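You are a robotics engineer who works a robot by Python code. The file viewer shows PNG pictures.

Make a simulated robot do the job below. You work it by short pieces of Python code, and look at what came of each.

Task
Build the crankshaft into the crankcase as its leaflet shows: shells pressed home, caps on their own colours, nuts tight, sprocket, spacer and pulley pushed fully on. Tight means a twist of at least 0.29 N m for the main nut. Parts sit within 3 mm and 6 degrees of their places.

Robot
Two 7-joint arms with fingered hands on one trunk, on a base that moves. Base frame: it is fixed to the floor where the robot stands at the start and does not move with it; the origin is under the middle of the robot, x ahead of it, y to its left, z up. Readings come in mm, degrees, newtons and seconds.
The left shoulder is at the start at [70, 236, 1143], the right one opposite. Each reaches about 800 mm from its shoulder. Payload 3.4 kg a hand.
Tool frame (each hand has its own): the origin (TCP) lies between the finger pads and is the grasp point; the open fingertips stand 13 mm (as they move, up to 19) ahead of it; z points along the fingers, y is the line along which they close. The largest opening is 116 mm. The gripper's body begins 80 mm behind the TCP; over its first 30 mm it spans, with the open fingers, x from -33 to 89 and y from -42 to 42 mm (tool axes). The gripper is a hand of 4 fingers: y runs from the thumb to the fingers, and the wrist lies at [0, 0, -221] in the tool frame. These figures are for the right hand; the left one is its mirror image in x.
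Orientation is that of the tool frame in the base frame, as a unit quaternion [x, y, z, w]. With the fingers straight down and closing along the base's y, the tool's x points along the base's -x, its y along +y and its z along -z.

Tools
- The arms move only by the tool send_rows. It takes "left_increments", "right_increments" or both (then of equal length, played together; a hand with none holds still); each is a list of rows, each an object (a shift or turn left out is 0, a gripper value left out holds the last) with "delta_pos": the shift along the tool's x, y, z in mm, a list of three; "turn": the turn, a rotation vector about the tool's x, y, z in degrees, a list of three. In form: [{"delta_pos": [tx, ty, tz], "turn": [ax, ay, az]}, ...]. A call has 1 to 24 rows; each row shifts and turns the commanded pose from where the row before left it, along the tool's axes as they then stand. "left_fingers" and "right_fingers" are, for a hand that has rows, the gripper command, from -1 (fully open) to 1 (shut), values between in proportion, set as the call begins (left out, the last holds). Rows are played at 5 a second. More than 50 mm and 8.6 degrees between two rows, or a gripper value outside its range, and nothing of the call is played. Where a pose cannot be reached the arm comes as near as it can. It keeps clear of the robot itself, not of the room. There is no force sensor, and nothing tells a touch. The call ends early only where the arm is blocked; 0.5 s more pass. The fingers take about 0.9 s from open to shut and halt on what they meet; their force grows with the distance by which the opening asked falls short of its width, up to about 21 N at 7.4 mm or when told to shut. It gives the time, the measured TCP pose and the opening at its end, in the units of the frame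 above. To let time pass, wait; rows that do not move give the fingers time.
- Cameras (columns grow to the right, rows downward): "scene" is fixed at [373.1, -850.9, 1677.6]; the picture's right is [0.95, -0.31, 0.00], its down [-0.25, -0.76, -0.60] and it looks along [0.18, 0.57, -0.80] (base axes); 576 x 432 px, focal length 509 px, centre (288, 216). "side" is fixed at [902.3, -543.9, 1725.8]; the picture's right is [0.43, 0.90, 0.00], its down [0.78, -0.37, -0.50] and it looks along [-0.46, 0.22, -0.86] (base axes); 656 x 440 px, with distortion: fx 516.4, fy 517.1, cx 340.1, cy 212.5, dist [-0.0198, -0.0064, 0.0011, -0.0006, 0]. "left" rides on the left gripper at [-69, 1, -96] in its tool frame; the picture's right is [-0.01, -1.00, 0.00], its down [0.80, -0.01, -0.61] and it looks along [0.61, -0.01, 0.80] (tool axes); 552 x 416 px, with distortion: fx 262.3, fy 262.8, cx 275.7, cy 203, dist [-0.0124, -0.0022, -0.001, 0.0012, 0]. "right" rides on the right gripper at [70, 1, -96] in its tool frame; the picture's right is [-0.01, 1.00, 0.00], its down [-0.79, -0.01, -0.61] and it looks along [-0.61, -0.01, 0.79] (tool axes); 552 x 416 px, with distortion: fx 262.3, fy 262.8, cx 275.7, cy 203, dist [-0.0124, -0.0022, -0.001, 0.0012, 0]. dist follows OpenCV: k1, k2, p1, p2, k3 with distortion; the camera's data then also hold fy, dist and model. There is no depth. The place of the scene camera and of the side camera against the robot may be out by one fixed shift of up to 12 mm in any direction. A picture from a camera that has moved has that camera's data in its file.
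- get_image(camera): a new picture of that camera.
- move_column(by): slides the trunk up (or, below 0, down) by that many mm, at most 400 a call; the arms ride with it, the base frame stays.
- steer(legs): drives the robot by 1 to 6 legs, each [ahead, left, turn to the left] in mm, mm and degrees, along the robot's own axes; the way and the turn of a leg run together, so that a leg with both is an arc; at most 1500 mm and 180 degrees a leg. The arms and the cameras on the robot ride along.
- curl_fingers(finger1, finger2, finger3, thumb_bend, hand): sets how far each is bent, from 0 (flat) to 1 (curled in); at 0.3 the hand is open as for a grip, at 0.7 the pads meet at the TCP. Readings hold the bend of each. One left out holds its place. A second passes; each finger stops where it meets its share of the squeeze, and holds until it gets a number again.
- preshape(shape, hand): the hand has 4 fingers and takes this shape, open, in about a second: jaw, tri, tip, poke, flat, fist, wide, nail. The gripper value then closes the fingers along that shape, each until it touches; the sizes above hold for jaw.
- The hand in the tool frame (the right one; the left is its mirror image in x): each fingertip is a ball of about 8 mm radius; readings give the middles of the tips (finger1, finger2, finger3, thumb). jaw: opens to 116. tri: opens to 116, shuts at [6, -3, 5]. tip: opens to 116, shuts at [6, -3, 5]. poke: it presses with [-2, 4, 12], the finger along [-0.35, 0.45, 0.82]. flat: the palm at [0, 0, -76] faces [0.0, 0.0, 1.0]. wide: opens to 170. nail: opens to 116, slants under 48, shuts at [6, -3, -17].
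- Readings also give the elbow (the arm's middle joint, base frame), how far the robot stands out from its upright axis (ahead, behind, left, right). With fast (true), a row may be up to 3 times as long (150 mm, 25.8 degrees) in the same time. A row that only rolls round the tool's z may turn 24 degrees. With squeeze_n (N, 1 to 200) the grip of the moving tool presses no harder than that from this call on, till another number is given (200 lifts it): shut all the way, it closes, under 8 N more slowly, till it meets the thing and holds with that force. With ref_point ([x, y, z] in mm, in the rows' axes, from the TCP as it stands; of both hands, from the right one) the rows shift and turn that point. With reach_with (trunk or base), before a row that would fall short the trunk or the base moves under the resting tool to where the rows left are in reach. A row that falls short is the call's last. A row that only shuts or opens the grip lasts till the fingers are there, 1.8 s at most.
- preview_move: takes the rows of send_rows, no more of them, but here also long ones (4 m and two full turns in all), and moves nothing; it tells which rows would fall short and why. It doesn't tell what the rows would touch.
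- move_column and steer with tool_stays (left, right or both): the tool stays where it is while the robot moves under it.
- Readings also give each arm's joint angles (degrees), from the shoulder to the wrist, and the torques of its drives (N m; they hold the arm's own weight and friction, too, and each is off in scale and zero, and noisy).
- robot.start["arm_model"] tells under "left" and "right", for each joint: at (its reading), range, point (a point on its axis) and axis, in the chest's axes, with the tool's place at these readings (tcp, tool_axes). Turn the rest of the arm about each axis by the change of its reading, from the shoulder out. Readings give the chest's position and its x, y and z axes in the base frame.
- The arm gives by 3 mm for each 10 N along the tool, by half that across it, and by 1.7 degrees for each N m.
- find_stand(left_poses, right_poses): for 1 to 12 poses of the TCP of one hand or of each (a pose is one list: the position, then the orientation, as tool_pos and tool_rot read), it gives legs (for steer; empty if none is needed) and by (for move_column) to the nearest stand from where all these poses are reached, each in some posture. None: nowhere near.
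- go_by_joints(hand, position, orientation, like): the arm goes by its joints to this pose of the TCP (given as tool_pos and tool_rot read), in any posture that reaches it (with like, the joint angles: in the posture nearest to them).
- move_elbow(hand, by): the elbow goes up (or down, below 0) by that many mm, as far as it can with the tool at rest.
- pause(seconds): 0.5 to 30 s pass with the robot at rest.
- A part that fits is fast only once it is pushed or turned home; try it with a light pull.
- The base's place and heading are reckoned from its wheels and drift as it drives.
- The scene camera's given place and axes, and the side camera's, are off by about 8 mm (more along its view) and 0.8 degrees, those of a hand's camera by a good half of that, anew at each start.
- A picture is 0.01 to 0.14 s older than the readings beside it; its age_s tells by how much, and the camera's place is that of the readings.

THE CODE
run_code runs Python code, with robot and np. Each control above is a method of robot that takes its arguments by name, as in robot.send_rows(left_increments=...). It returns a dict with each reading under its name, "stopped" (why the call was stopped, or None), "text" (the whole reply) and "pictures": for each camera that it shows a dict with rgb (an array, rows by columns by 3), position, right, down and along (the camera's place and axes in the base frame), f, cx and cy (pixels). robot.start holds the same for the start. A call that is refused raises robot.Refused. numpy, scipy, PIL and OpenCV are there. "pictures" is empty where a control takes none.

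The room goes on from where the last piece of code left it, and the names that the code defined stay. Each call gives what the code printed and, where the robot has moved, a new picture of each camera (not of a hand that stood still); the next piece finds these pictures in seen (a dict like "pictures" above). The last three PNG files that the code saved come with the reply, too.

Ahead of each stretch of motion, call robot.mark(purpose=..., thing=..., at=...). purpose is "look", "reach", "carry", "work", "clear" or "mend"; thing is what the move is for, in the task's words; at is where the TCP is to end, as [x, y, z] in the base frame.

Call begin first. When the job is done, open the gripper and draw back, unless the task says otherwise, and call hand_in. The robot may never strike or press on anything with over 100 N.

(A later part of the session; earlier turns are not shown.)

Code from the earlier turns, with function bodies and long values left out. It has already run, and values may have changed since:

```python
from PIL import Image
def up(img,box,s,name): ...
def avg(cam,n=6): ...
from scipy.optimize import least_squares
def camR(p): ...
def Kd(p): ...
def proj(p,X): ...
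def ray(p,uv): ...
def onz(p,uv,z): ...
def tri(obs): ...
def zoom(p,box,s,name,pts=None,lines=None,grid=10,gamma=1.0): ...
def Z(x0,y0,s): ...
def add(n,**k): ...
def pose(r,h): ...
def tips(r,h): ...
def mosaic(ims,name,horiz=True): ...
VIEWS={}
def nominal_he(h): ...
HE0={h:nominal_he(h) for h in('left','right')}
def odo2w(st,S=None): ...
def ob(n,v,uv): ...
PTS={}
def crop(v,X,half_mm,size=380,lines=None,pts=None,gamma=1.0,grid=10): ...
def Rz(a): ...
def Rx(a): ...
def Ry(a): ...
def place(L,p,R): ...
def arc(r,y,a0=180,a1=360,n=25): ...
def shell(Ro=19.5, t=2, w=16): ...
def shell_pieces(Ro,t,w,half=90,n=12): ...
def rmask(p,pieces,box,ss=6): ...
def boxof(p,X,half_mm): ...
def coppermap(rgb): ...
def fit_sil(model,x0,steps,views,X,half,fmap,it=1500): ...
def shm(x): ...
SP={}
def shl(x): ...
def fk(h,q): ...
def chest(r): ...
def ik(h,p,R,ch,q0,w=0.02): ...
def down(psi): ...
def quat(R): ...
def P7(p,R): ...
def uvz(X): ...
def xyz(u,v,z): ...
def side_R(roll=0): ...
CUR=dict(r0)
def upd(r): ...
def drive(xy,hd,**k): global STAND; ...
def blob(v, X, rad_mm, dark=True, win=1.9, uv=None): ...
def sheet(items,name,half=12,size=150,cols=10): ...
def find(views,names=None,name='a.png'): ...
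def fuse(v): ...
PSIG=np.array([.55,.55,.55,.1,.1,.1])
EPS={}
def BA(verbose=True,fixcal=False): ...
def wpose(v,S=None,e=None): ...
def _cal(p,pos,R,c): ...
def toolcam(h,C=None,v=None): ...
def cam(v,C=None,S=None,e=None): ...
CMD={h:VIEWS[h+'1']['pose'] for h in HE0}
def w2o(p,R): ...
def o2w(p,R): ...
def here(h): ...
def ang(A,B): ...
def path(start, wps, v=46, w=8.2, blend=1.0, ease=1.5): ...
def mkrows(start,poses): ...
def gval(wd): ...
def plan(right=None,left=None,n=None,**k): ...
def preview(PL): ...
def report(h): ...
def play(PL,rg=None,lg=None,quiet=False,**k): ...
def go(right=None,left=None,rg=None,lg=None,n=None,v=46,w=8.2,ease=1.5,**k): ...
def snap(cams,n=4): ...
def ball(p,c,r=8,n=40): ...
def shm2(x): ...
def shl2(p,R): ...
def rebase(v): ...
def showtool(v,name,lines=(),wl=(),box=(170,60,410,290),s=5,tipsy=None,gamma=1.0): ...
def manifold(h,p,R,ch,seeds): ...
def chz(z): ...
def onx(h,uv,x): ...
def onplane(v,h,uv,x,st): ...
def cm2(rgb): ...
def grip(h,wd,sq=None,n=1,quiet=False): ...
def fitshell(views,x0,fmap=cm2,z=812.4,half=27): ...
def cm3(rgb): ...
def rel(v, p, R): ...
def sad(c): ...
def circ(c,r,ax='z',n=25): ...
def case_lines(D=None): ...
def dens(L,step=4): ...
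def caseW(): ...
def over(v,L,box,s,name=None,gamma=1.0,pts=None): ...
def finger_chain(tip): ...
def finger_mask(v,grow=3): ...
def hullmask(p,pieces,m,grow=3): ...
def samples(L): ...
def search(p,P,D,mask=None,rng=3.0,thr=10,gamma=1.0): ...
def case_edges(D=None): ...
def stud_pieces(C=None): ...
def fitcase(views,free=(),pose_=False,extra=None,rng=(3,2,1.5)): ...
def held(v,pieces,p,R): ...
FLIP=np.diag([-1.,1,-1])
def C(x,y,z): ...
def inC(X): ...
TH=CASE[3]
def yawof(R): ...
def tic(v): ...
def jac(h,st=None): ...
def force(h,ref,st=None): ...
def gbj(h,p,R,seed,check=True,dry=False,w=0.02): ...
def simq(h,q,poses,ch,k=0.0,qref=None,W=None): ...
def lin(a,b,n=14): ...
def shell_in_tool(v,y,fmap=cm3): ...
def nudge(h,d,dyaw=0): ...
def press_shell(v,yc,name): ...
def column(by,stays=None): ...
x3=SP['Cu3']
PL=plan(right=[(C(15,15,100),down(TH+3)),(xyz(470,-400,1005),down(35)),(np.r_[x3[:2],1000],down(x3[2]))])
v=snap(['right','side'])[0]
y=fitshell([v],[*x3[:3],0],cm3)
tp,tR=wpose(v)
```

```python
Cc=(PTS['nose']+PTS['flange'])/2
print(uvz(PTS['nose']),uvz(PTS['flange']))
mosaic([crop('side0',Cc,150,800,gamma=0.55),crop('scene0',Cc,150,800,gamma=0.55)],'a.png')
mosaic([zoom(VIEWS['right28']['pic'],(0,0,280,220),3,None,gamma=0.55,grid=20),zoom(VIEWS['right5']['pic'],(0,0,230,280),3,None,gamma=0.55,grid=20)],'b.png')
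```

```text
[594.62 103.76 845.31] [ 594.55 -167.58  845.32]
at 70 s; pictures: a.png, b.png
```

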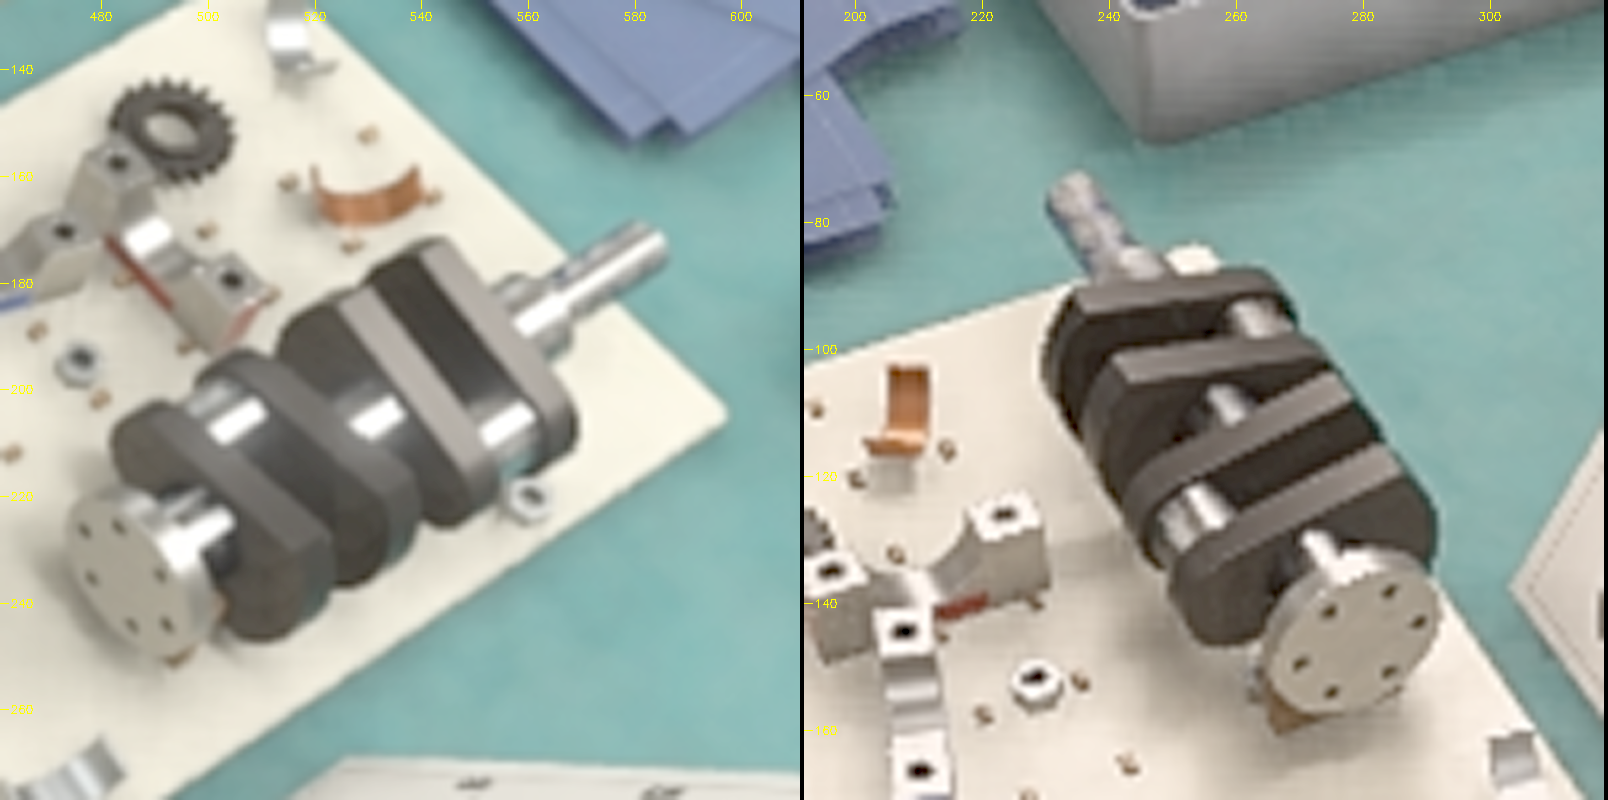

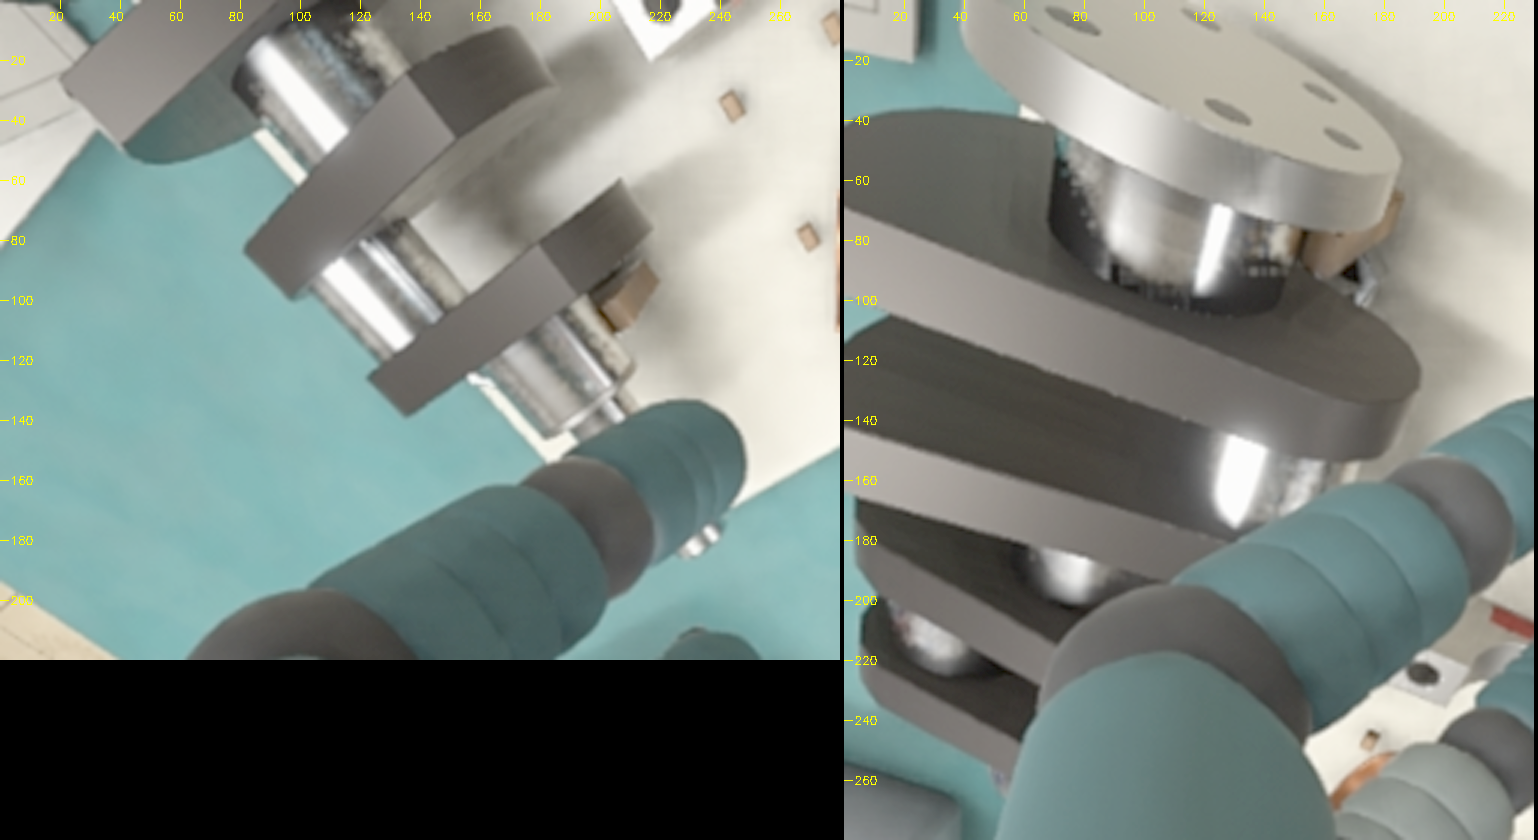

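```python
s=lambda x,y:np.array([200+(x-51)/6.35,60+(y-95)/6.35])
for n,o in dict(w3a=[('right28',(411/3,80/3)),('scene0',s(322,384))],w3b=[('right28',(455/3,140/3)),('right29',(120/2.4,200/2.4)),('scene0',s(307,353))],w4a=[('right28',(540/3,243/3)),('right29',(262/2.4,337/2.4)),('scene0',s(280,313))],w4b=[('right28',(573/3,287/3)),('right29',(324/2.4,396/2.4)),('scene0',s(269,289))],w2a=[('right28',(62/3,90/3)),('scene0',s(548,401))],w2b=[('right28',(122/3,145/3)),('scene0',s(526,373))]).items():
    X,e=tri([(cam(v_),np.array(u)) for v_,u in o]); print(n,uvz(X),e)
KD=dict(e=32.,rp=22.,Rc=54.,al=42.,y1=12.,y2=27.,y3=57.,y4=72.,yf1=96.,yf2=107.,Rf=35.,yj=101.,yn=165.,rn=12.,rj=20.,rpin=18.)
def web_prof(D,n1=10,n2=10):
    a=np.radians(D['al']); c=np.array([-D['Rc']*np.cos(a),D['Rc']*np.sin(a)]); d=c-[D['e'],0]; L=np.linalg.norm(d); ph=np.arctan2(d[1],d[0])-np.arccos(D['rp']/L)
    t=np.linspace(-ph,ph,n1); A=np.c_[D['e']+D['rp']*np.cos(t),D['rp']*np.sin(t)]
    t=np.linspace(np.pi-a,np.pi+a,n2); B=np.c_[D['Rc']*np.cos(t),D['Rc']*np.sin(t)]
    return np.r_[A,np.linspace(A[-1],B[0],9)[1:-1],B,np.linspace(B[-1],A[0],9)[1:]]
def crank_parts(D=None):
    D=D or KD; pr=web_prof(D); P=[]
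    ext=lambda q,y0,y1:[np.c_[q[:,0],np.full(len(q),y),q[:,1]] for y in(y0,y1)]
    cc=lambda r,x=0:np.c_[x+r*np.cos(np.linspace(0,2*np.pi,25)),r*np.sin(np.linspace(0,2*np.pi,25))]
    for sg in(1,-1):
        for y0,y1 in((D['y1'],D['y2']),(D['y3'],D['y4'])): P.append(ext(pr*[sg,1],sg*y0,sg*y1))
    P.append(ext(cc(D['Rf']),-D['yf2'],-D['yf1'])); P.append(ext(cc(D['rn']),D['yj'],D['yn'])); P.append(ext(cc(D['rj']),D['y4'],D['yj']))
    P.append(ext(cc(D['rj']),-D['y1'],D['y1'])); P.append(ext(cc(D['rj']),-D['yf1'],-D['y4']))
    for sg in(1,-1): P.append(ext(cc(D['rpin'],sg*D['e']),sg*D['y2'],sg*D['y3']))
    return P
def crank_lines(D=None): return [l for P in crank_parts(D) for l in P]
def crank_pieces(D=None): return [np.r_[P[0],P[1]] for P in crank_parts(D)]
KP0=np.r_[xyz(594.6,-61,845.3),TH+0.1,0.]
def kpose(k): return k[:3],Rz(k[3])@Ry(k[4])
mosaic([over(v_,place(crank_lines(),*kpose(KP0)),b_,s_,gamma=0.6) for v_,b_,s_ in[('side0',(465,160,595,260),6),('right28',(0,0,260,200),3)]],'a.png')
```

```text
w3a [559.15 -47.41 880.18] [array([ 0.6, -0.5]), array([ 0.2, -0.1])]
w3b [558.78 -32.86 881.97] [array([1.3, 0.4]), array([-3.6,  1.3]), array([-0.1,  0.3])]
w4a [559.04  -5.87 880.18] [array([0.5, 0.8]), array([-1.6, -0.4]), array([-0.1,  0.2])]
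w4b [559.48   7.49 880.33] [array([1. , 2.1]), array([-3.9, -1.1]), array([-0.4,  0.4])]
w2a [629.57 -90.09 879.56] [array([ 0.9, -1. ]), array([ 0.3, -0.3])]
w2b [627.38 -75.41 881.44] [array([ 0.5, -0.5]), array([ 0.1, -0.2])]
at 70 s; pictures: a.png
```

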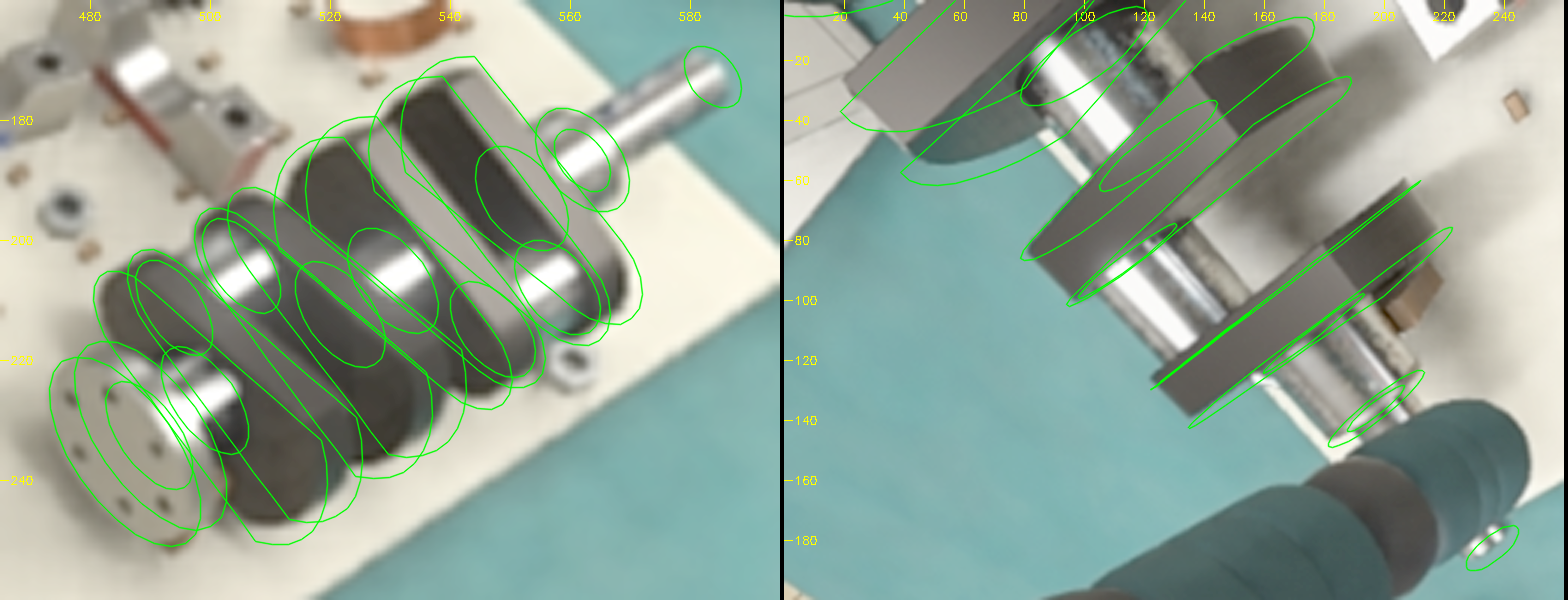

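```python
from scipy.spatial import ConvexHull
def visible(o,P,pieces,eps=0.4):
    vis=np.ones(len(P),bool); d=P-o
    for Q in pieces:
        E=ConvexHull(Q).equations; a=E[:,:3]@o+E[:,3]+eps; b=d@E[:,:3].T
        with np.errstate(divide='ignore',invalid='ignore'): t=-a[None]/b
        t0=np.where(b<0,t,0).max(1); t1=np.minimum(np.where(b>0,t,1).min(1),1); vis&=~(t0<t1)
    return vis
def fitobj(model,x0,sig,views,occl=(),rng=(3,2,1.5),gamma=1.0,thr=8,usemask=True,verbose=True,freeview=False):
    # model(x)->(lines,pieces) in the world
    x=np.array(x0,float); sig=np.array(sig,float); hv=[v for v in views if VIEWS[v]['cam'] in HE0] if freeview else []
    E=np.array([EPS.get(v,np.zeros(6)) for v in hv]).reshape(-1,6)
    for rg in rng:
        L,PC=model(x); P,D=samples(L); M={}
        for v in views:
            p=cam(v,e=E[hv.index(v)] if v in hv else None); vi=np.where(visible(p['position'],P,list(PC)+list(occl)))[0]
            i,u,n=search(p,P[vi],D[vi],finger_mask(v,2) if usemask else None,rg,thr,gamma); M[v]=(vi[i],u,n)
        def res(z):
            P,_=samples(model(z[:len(x)])[0]); Ez=z[len(x):].reshape(-1,6)
            return np.concatenate([((proj(cam(v,e=Ez[hv.index(v)] if v in hv else None),P[i])-u)*n).sum(1)/0.6 for v,(i,u,n) in M.items() if len(i)]+[(z[:len(x)]-x0)/sig,(Ez/PSIG).ravel()])
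        s=least_squares(res,np.r_[x,E.ravel()],loss='cauchy',x_scale=np.r_[sig,np.tile(PSIG,len(hv))]); x=s.x[:len(x)]; E=s.x[len(x):].reshape(-1,6)
    EPS.update(zip(hv,E)); o=0; t=[]
    for v,(i,u,n) in M.items():
        if len(i): t.append('%s %d %.2f'%(v,len(i),np.median(np.abs(s.fun[o:o+len(i)]))*0.6)); o+=len(i)
    if verbose: print('fit',x,t)
    return x
def overv(v,L,PC,box=None,s=3,name=None,gamma=1.0,X=None,half=40,size=500):
    p=cam(v); P,D=samples(L); seg=np.concatenate([np.stack([l[:-1],l[1:]],1) for l in L]); vi=visible(p['position'],P,PC)&((P-p['position'])@p['along']>0.45*np.linalg.norm(P-p['position'],axis=1))
    c=crop(v,X,half,size,lines=list(seg[vi]),gamma=gamma) if X is not None else zoom(p,box,s,None,lines=[proj(p,l) for l in seg[vi]],gamma=gamma,grid=20)
    if name: Image.fromarray(c).save(name)
    return c
KD.update(Rc=50,al=45,y1=14,y2=28,y3=56,y4=70,e=30,rp=21,Rf=33,yf1=96,yf2=106,yj=100)
ks=['e','rp','Rc','al','y1','y2','y3','y4','yf1','yf2','Rf','yj','yn','rn']
def km(x):
    D=dict(KD); D.update(zip(ks,x[5:])); pz=kpose(x); return place(crank_lines(D),*pz),place(crank_pieces(D),*pz)
x=fitobj(km,np.r_[xyz(594.5,-61.5,845.3),TH+.1,0,[KD[k] for k in ks]],[2,2,2,1,2]+[2]*len(ks),['side0','scene0','right28','right29','right5','right2'],gamma=0.6,rng=(4,3,2,1.5),freeview=False)
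KD.update(zip(ks,x[5:])); KP0=x[:5]; print({k:round(float(v_),1) for k,v_ in KD.items()},uvz(KP0[:3]))
L,PC=km(x)
mosaic([overv(v_,L,PC,b_,s_,gamma=0.6) for v_,b_,s_ in[('side0',(465,160,595,260),5),('right28',(0,0,260,200),2),('right5',(0,0,220,270),2)]],'a.png')
```

```text
fit [596.71  15.14 845.4    7.46  -0.42  28.21  23.16  49.54  47.18  13.24  29.15  55.43  70.89  97.27 107.92  33.03  99.67 162.35  10.35] ['side0 235 0.28', 'scene0 243 0.22', 'right28 155 0.52', 'right29 81 0.53', 'right5 101 0.27', 'right2 13 0.26']
{'e': 28.2, 'rp': 23.2, 'Rc': 49.5, 'al': 47.2, 'y1': 13.2, 'y2': 29.1, 'y3': 55.4, 'y4': 70.9, 'yf1': 97.3, 'yf2': 107.9, 'Rf': 33.0, 'yj': 99.7, 'yn': 162.4, 'rn': 10.3, 'rj': 20.0, 'rpin': 18.0} [593.69 -61.86 845.4 ]
at 70 s; pictures: a.png
```

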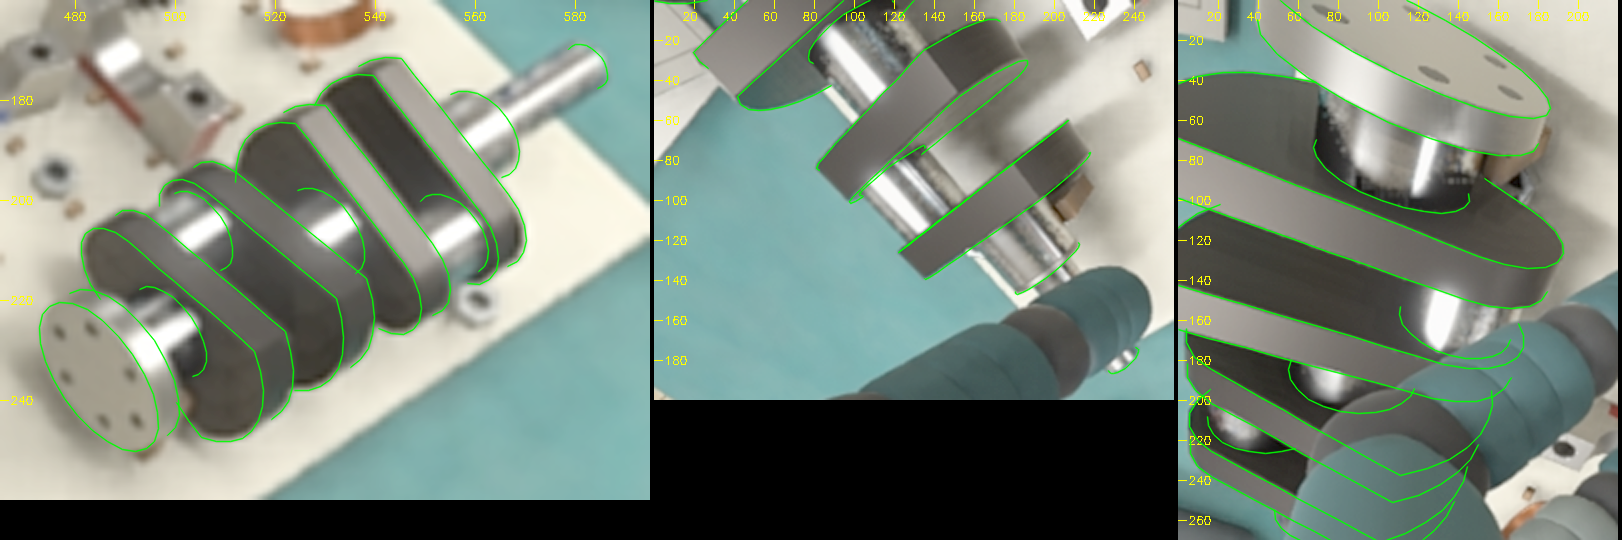

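```python
def fitshell(views,x0,fmap=cm3,z=812.4,half=27):
    def m(y): return shm2([*y[:3],1.0,22,17.7,89,z])
    D=[]
    for v in views:
        p=cam(v); bx=boxof(p,np.r_[x0[:2],z-8],half+4); D.append((p,bx,fmap(p['rgb'][bx[1]:bx[3],bx[0]:bx[2]])))
    y,f=fit_sil(m,x0[:3],[2,2,4],views,np.r_[x0[:2],z-8],half,fmap); print('shell',y,round(f,1)); return np.r_[y,0]
def shell_edges(Ro=22,t=2.2,w=17.7,half=89):
    L=[arc(r,y,270-half,270+half,19) for r in(Ro,Ro-t) for y in(-w/2,w/2)]
    for s in(-1,1):
        a=np.radians(270+s*half)
        for r in(Ro,Ro-t): L.append(np.linspace([r*np.cos(a),-w/2,r*np.sin(a)],[r*np.cos(a),w/2,r*np.sin(a)],8))
    return L
SHE=shell_edges(); SHP=shell_pieces(22,2.2,17.7,89,10)
def shmodel(x):
    R=Rz(x[3])@Ry(x[4]); return place(SHE,x[:3],R),place(SHP,x[:3],R)
y=fitobj(shmodel,[486.5,119,812.4,65.5,0],[2,2,.3,3,.5],['right29'],rng=(3,2,1.5))
tp,tR=np.r_[y[:2],807],down(y[3])
print('pegs in grasp frame',(onz(cam('right29'),[[313,83],[266,112],[297,161],[339,134]],796)-tp)@tR)
def hand_spheres(tp,tR,tips,h='right'):
    S=[]
    for tip in tips:
        ch=finger_chain(np.array(tip,float))
        for (a,ra),(b,rb) in zip(ch[:-1],ch[1:]):
            for s in np.linspace(0,1,7): S.append(np.r_[tp+tR@(a+(b-a)*s),ra+(rb-ra)*s])
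    return np.array(S)
def jawtips(wd,z=4.7): return np.array([[19,wd/2+8,z],[-19,wd/2+8,z],[-19,-wd/2-8,z],[19,-wd/2-8,z]])
from scipy.spatial import cKDTree
def surf(pieces,step=1.5):
    out=[]
    for Q in pieces:
        H=ConvexHull(Q)
        for t in H.simplices:
            a,b,c=Q[t]; n=int(max(np.linalg.norm(b-a),np.linalg.norm(c-a))/step)+1; i,j=np.mgrid[0:n+1,0:n+1]; m=i+j<=n
            out.append(a+np.outer(i[m]/n,b-a)+np.outer(j[m]/n,c-a))
    P=np.concatenate(out); return P[np.unique((P/step*1.5).round().astype(int),axis=0,return_index=True)[1]]
KSURF=surf(crank_pieces(),2.0); KTREE=cKDTree(KSURF)
def clear_crank(S,k):
    p,R=kpose(k); return KTREE.query((S[:,:3]-p)@R)[0]-S[:,3]
for wd in(26,28,31): print(wd,clear_crank(hand_spheres(tp,tR,jawtips(wd)),KP0).min())
overv('right29',*shmodel(y),X=y[:3],half=40,size=500,name='a.png')
```

```text
fit [486.45 120.41 812.44  65.89   0.02] ['right29 94 0.27']
pegs in grasp frame [[ 25.72  13.18  11.  ]
 [  6.17 -19.1   11.  ]
 [-33.3    5.21  11.  ]
 [-10.35  35.97  11.  ]]
26 5.13113249781307
28 4.602962721634832
31 3.845458146420359
at 70 s; pictures: a.png
```

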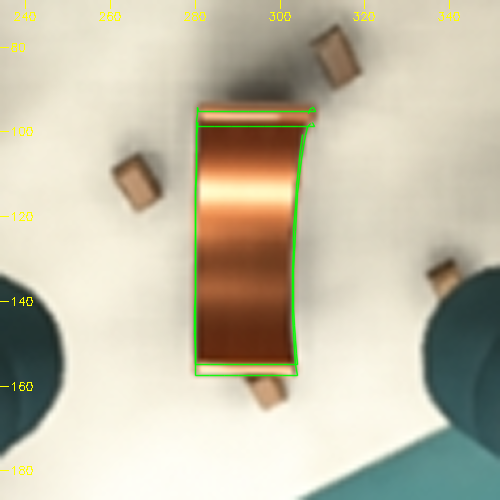

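```python
G=np.r_[y[:2],808.0]; RG=down(y[3])
go(right=[(G+[-0.8,2,26],RG)],v=22,ease=2)
v=snap(['right'])[0]
def see_shell(v,y,z=812.4):
    y=fitobj(shmodel,np.r_[y[:2],z,y[3],0],[2,2,.3,3,2],[v],rng=(5,3,2,1.5)); tp,tR=wpose(v); d=tR.T@(y[:3]-tp); print('shell in tool',d,'dyaw',round(y[3]-yawof(tR),1)); return y,d
y,d=see_shell(v,y)
overv(v,*shmodel(y),X=y[:3],half=40,size=500,name='a.png')
```

```text
right t 71.5 w [487.4  119.12 836.6 ] meas-cmd [ 1.76 -3.29  2.6 ] [0.03 0.16 0.18] grip 31.2 
   q [68.8, -14.6, -81.2, 51.9, -114.7, 88.1, 109.4] tq [12.17, -2.82, 3.86, 2.58, -0.02, -0.03, 0.03] chest z 1172.1
views ['right30']
fit [486.22 119.58 812.53  65.88  -2.48] ['right30 90 0.21']
shell in tool [ 0.18  1.35 24.76] dyaw -0.2
at 71 s; pictures: scene, right, side, a.png
```

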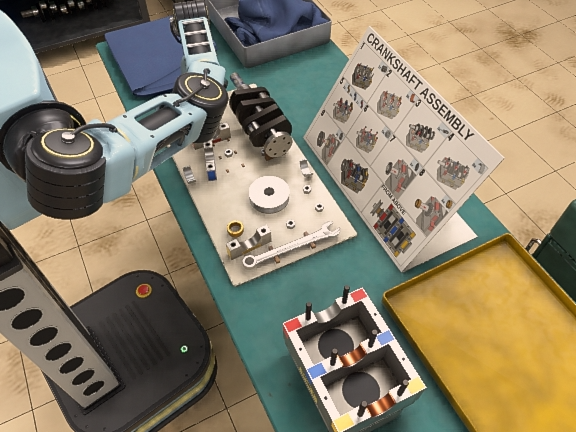

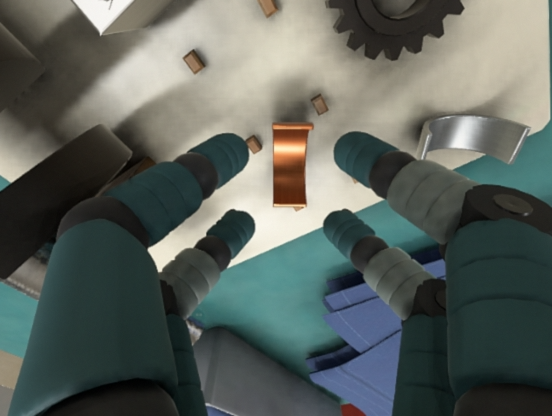

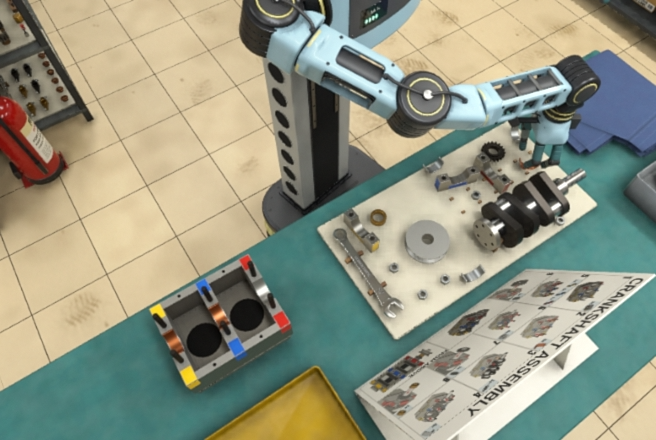

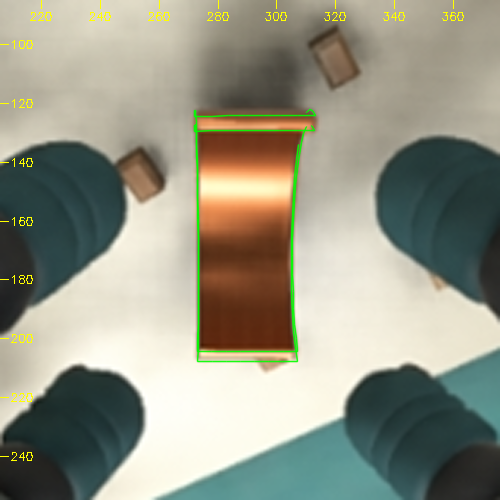

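```python
go(right=[nudge('right',[0.2,1.3,10]),nudge('right',[0.2,1.3,28.0])],v=9,ease=1.5)
v=snap(['right'])[0]; y,d=see_shell(v,y)
if abs(d[0])<1.0 and abs(d[1])<1.5 and -6<d[2]<-3:
    grip('right',13,sq=3,n=2); v=snap(['right'])[0]
showtool(v,'a.png',lines=place(shell(22,2,17.7),np.array([0,0,-4.3]),FLIP),s=3)
```

```text
right t 72.9 w [485.   117.63 808.7 ] meas-cmd [ 0.63 -5.13  2.7 ] [-0.13  0.19  0.18] grip 31.2 
   q [66.3, -15.6, -83.1, 48.9, -115.8, 84.8, 108.4] tq [11.98, -2.71, 3.75, 2.87, -0.02, -0.06, 0.06] chest z 1172.1
views ['right31']
fit [486.55 118.87 813.35  65.71   0.41] ['right31 82 0.21']
shell in tool [-1.1  -0.54 -4.84] dyaw -0.3
at 73 s; pictures: scene, right, side, a.png
```

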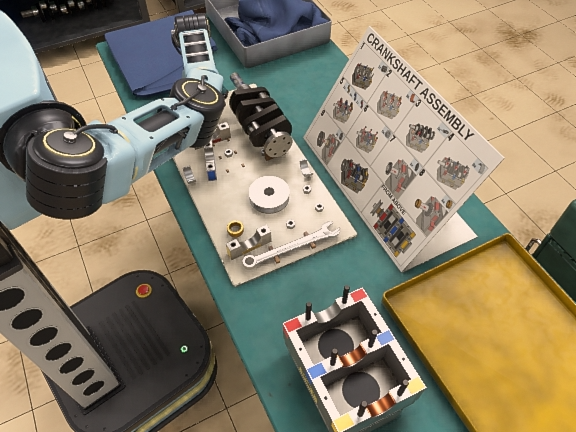

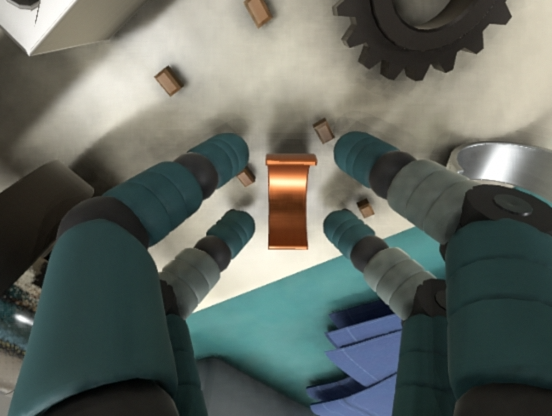

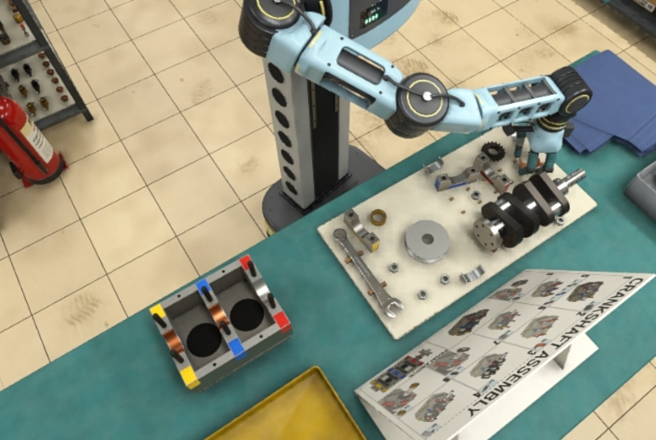

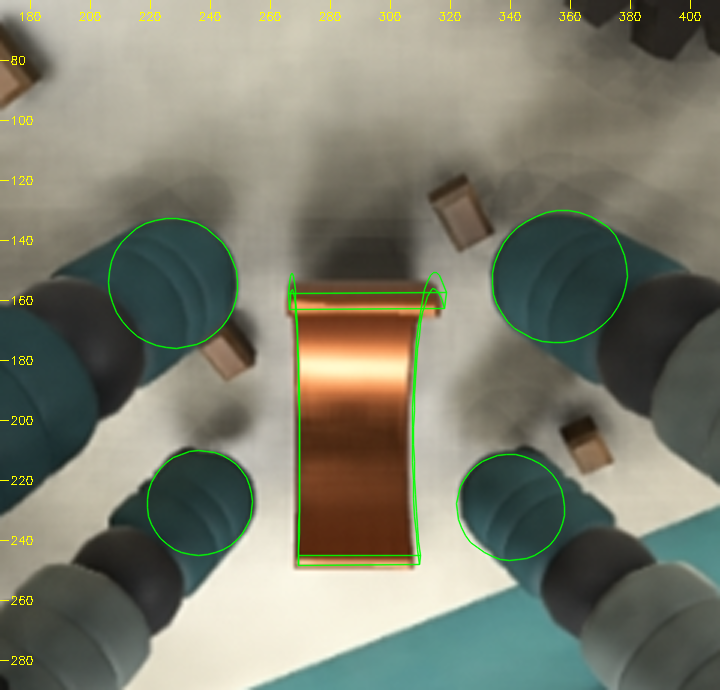

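```python
go(right=[nudge('right',[-1.0,-0.3,0])],rg=13,squeeze_n=3,v=5,ease=0.3,n=5)
print(CUR['right_fingertips']); v=snap(['right'])[0]
showtool(v,'a.png',lines=place(shell(22,2,17.7),np.array([0,0,-4.3]),FLIP),s=3)
```

```text
right t 74.7 w [486.1  118.62 808.3 ] meas-cmd [ 1.05 -4.92  2.3 ] [-0.09  0.35  0.18] grip 18.1 
   q [66.4, -16.0, -83.0, 47.8, -115.7, 84.6, 107.8] tq [13.45, -1.51, 3.73, 1.33, -0.75, -0.15, -0.05] chest z 1171.4
[[18.7, 16.8, 4.3], [-19.3, 14.5, 2.9], [-19.5, -15.2, 3.7], [18.3, -15.5, 4.1]]
views ['right32']
at 75 s; pictures: scene, right, side, a.png
```

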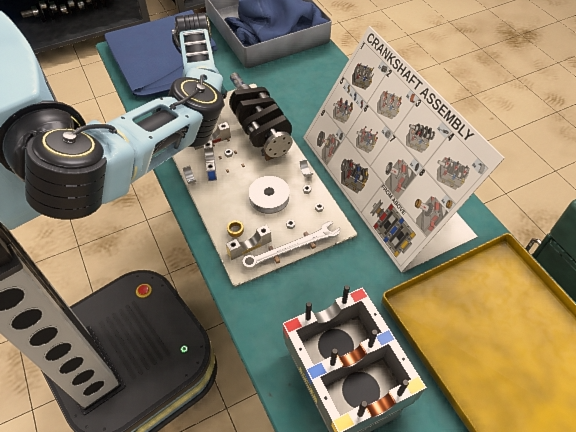

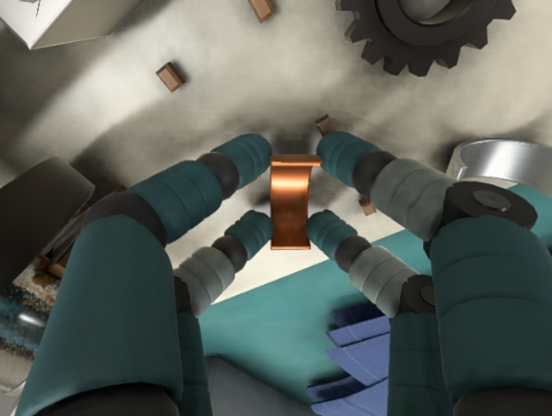

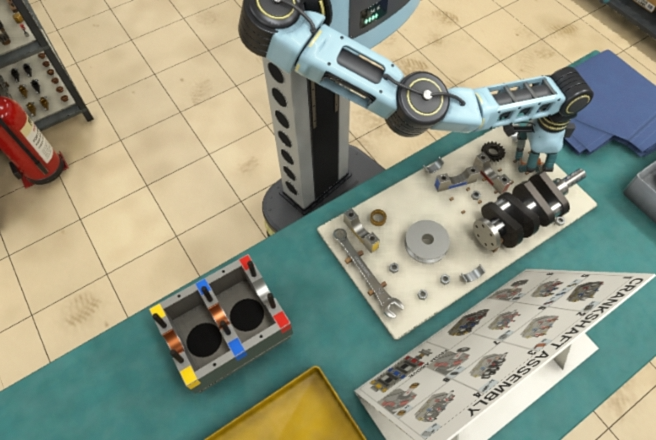

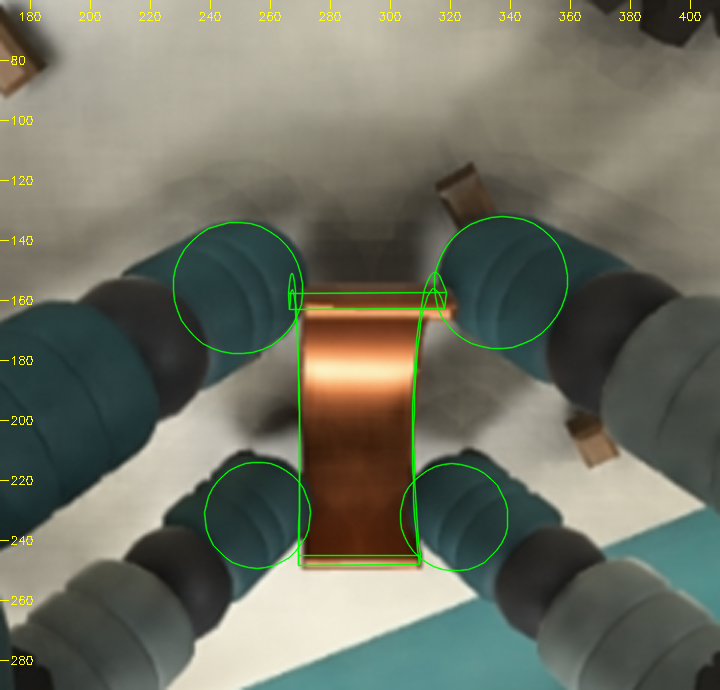

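```python
robot.mark(purpose='carry',thing='third lower shell',at=C(0,84,8).tolist())
p0,R0=here('right')
go(right=[(p0+[0,0,25],R0)],v=14,quiet=True)
column(100); report('right'); print(CUR['right_fingertips'])
v=snap(['right'])[0]
def shell_held(v,x0=(0,0.5,-4.3,0,0),R0=FLIP,sig=(2,2,2,3,3)):
    tp,tR=wpose(v)
    def m(x):
        R=tR@R0@Rz(x[3])@Ry(x[4]); return place(SHE,tp+tR@x[:3],R),place(SHP,tp+tR@x[:3],R)
    x=fitobj(m,x0,sig,[v],rng=(5,3,2,1.5)); return x,m(x)
xh,M=shell_held(v); overv(v,*M,box=(220,110,370,280),s=4,name='a.png')
```

```text
right t 77.8 w [485.8  119.52 932.2 ] meas-cmd [ 0.75 -4.02  1.2 ] [0.03 0.16 0.18] grip 18.4 
   q [68.7, -14.7, -81.4, 51.9, -114.7, 87.9, 109.6] tq [13.25, -2.08, 4.33, 2.69, 0.03, 0.1, 0.04] chest z 1267.7
[[18.6, 15.3, 4.3], [-19.3, 14.5, 2.9], [-19.5, -15.2, 3.7], [18.1, -15.9, 3.8]]
views ['right33']
fit [ 0.48  0.07 -4.24  0.26 -0.46] ['right33 34 0.22']
at 78 s; pictures: scene, right, left, side, a.png
```

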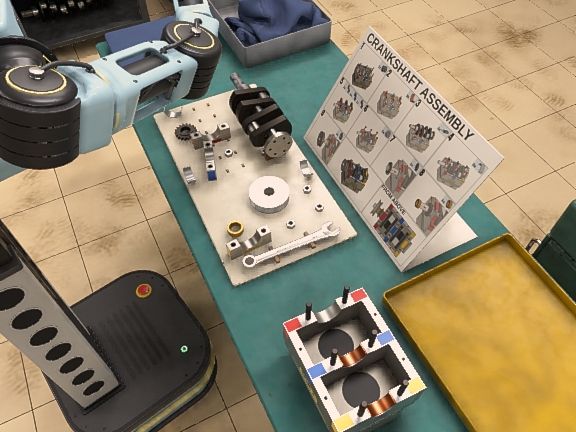

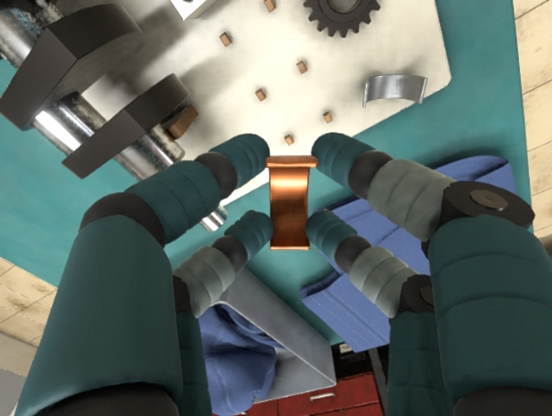

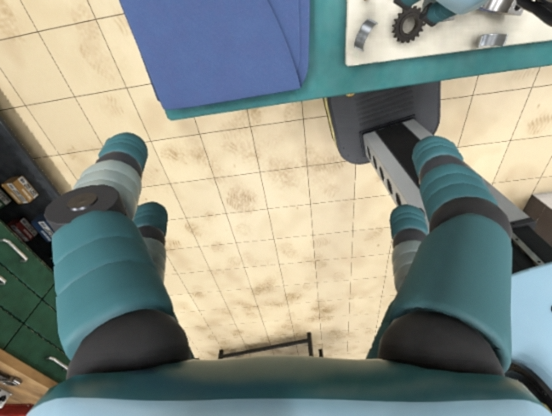

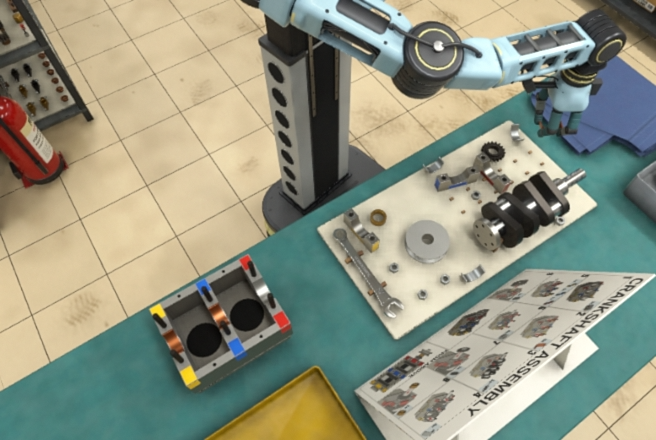

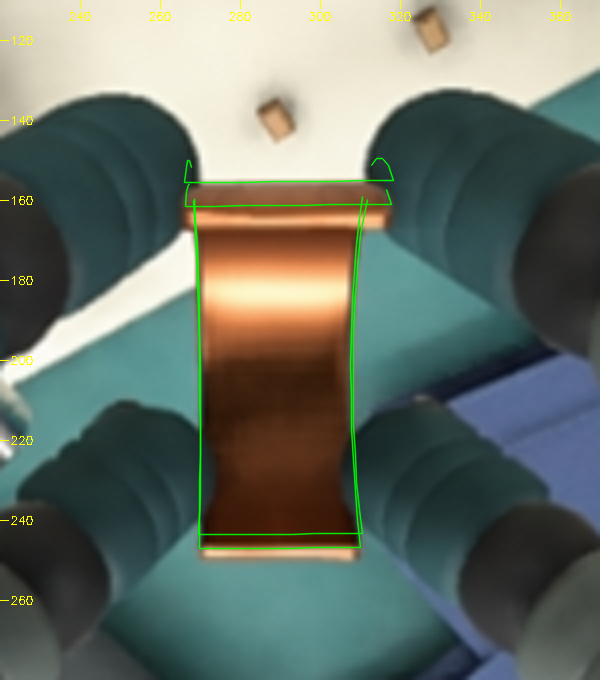

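```python
p0,R0=here('right')
go(right=[(xyz(480,-150,985),down(50)),(xyz(480,-480,1000),down(18)),(C(-1.5,100,95),down(TH)),(C(-1.8,85,75),down(TH),28),(C(-1.8,85,50),down(TH),22),(C(-1.8,85,19),down(TH),14)],squeeze_n=2)
print(CUR['right_fingertips'])
v=snap(['right'])[0]; fitcase([v],extra={v:held(v,shell_pieces(22,2,17.7),[-1.5,0,-4],FLIP)}); tic(v)
over(v,caseW()+held(v,shell(22,2,17.7),[-1.8,0,-4.5],FLIP),(200,40,400,290),4,'a.png')
```

```text
right t 83.1 w [ 554.06 -524.1   921.6 ] meas-cmd [ 0.04 -2.08  2.54] [-0.23 -0.02  0.02] grip 16.2 
   q [48.2, 104.3, -78.9, 110.8, -91.6, 58.9, 110.6] tq [3.73, 7.51, 5.34, 0.31, 0.01, 0.11, 0.06] chest z 1271.1
[[19.6, 15.3, 5.2], [-19.0, 13.7, 4.4], [-19.0, -14.6, 4.2], [18.1, -15.9, 3.8]]
views ['right34']
right34 68 med px 0.31 [ 0.32 -1.19  0.66  0.06  0.01 -0.13]
tool in case [-1.6  80.67 22.71] [-0.15  0.06  0.01] cmd [-1.8 85.  19. ]
at 83 s; pictures: scene, right, side, a.png
```

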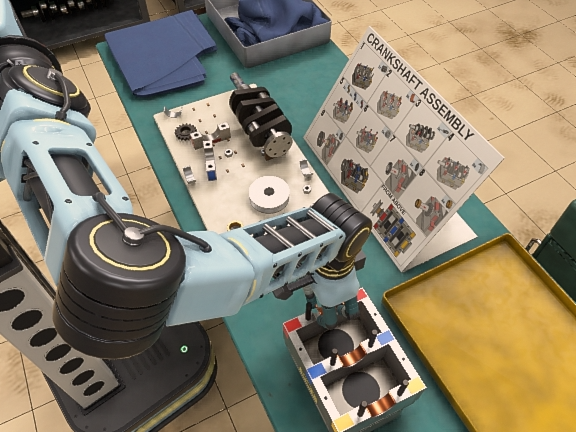

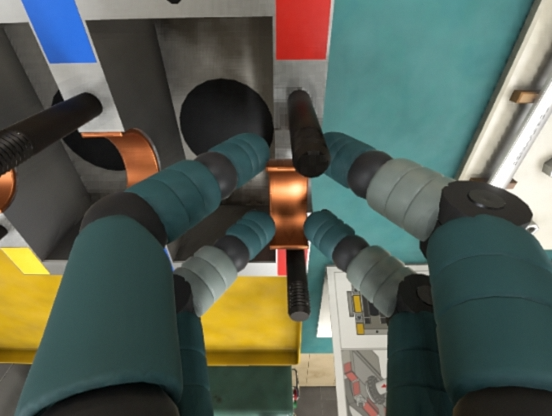

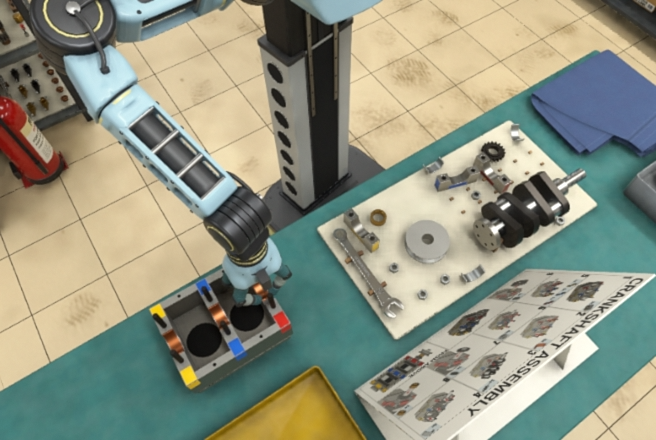

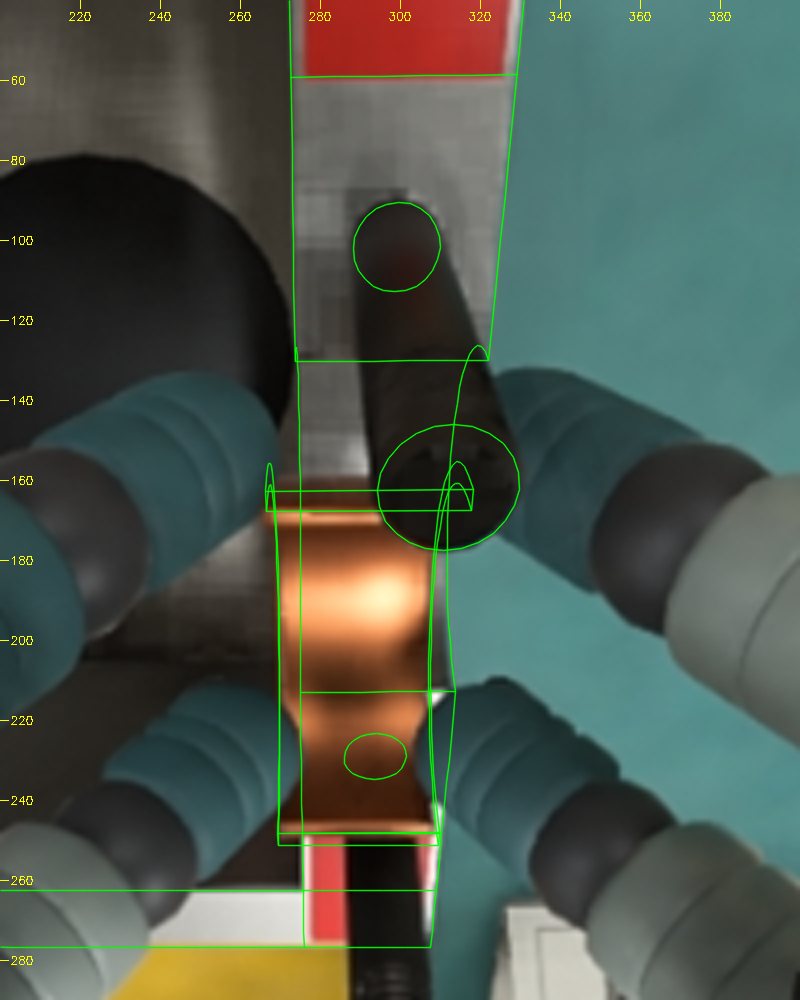

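```python
p,R=rel(v,C(-2.2,83.7,9.3),down(TH)); p0,_=here('right')
go(right=[(np.r_[p[:2],p0[2]-5],R),(p,R)],v=8,ease=1)
grip('right',30,sq=15)
vs=snap(['right']); v=vs[0]; fitcase([v]); tic(v)
over(v,place(shell(22.2,2,17.7),C(0,84,0),Rz(TH))[4:],(230,110,360,260),5,'a.png',gamma=0.8)
```

```text
right t 84.4 w [ 553.67 -522.19  907.  ] meas-cmd [ 0.64 -3.1   1.34] [ 0.2  -0.03  0.14] grip 16.2 
   q [47.2, 102.7, -80.0, 109.8, -92.3, 56.7, 111.1] tq [3.46, 7.42, 4.78, -0.06, -0.05, -0.04, 0.04] chest z 1271.1
right t 85.4 w [ 554.87 -521.9   908.9 ] meas-cmd [ 1.84 -2.8   3.24] [ 0.2  -0.03  0.14] grip 29.5 
   q [47.1, 102.7, -80.0, 109.8, -92.3, 56.6, 111.1] tq [4.1, 8.48, 5.01, 0.11, 0.03, 0.03, 0.02] chest z 1271.1
   tips [[19.1, 23.0, 4.0], [-19.6, 22.1, 4.7], [-19.4, -22.7, 5.2], [17.5, -23.3, 4.0]]
views ['right35']
right35 77 med px 0.30 [-0.05 -0.19 -0.43  0.01  0.01 -0.01]
tool in case [-1.64 84.42  8.05] [ 0.31 -0.05  0.11] cmd [-2.4  88.03  5.59]
at 85 s; pictures: scene, right, side, a.png
```

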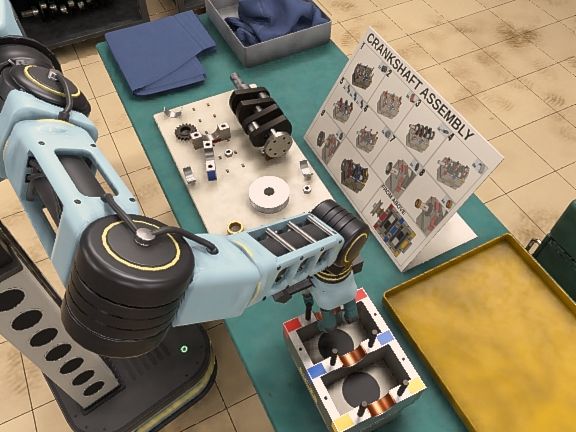

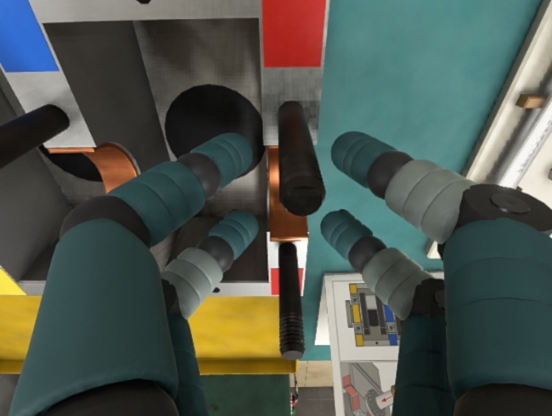

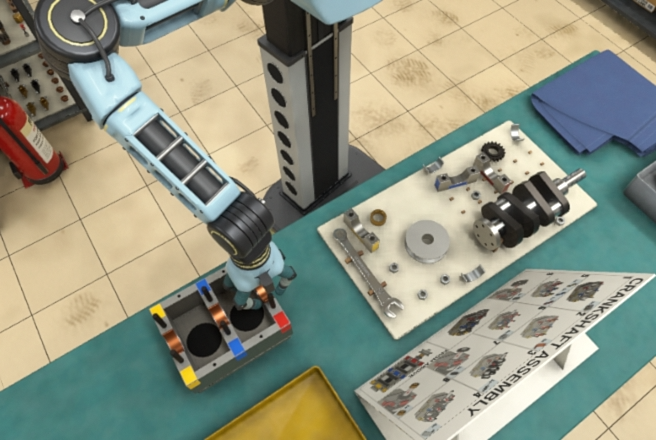

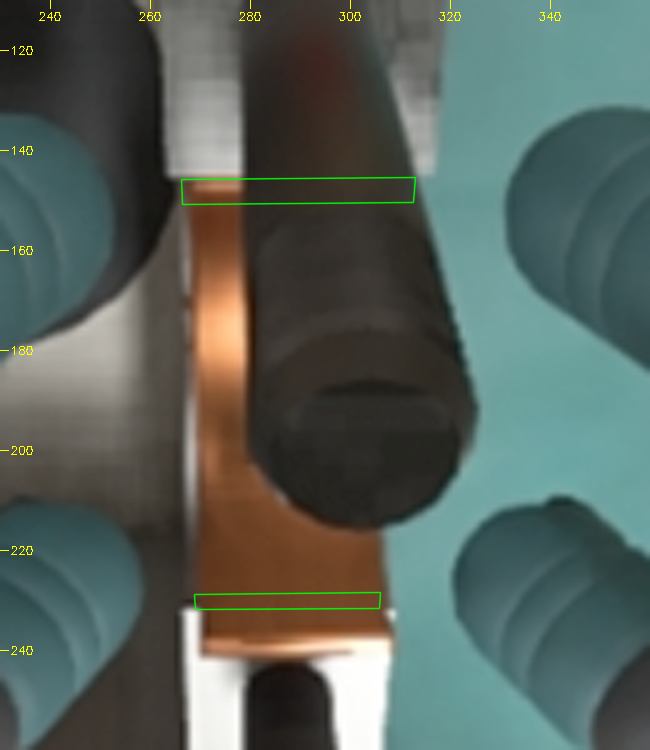

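```python
robot.mark(purpose='mend',thing='third lower shell',at=C(1,84,12).tolist())
p,R=rel(v,C(0.8,84.3,26),down(TH))
go(right=[(p,R)],v=15,ease=1,quiet=True)
grip('right',1,quiet=True); ref=dict(CUR)
go(right=[(p+[0,0,-15],R)],v=4,ease=1); force('right',ref)
v=snap(['right','side'])[0]; fitcase([v]); tic(v)
over(v,place(shell(22.2,2,17.7),C(0,84,0),Rz(TH))[4:],(230,110,360,260),5,'a.png',gamma=0.8)
```

```text
right t 89.8 w [ 557.47 -523.71  918.8 ] meas-cmd [ 2.01 -4.81 10.2 ] [-0.03 -0.69  0.02] grip 0.1 
   q [47.3, 103.3, -78.6, 110.0, -92.3, 57.8, 111.2] tq [-1.02, 3.75, -0.56, 1.48, 0.5, 0.38, 0.01] chest z 1269.7
   push on the world F [ -2.93   2.52 -18.06] M [-0.28 -0.14 -0.01]
views ['right36', 'side36']
right36 64 med px 0.37 [ 0.61 -0.32  0.07 -0.02 -0.04 -0.08]
tool in case [ 1.67 83.09 18.85] [-0.18 -0.81 -0.15] cmd [ 0.03 87.91  8.54]
at 91 s; pictures: scene, right, side, a.png
```

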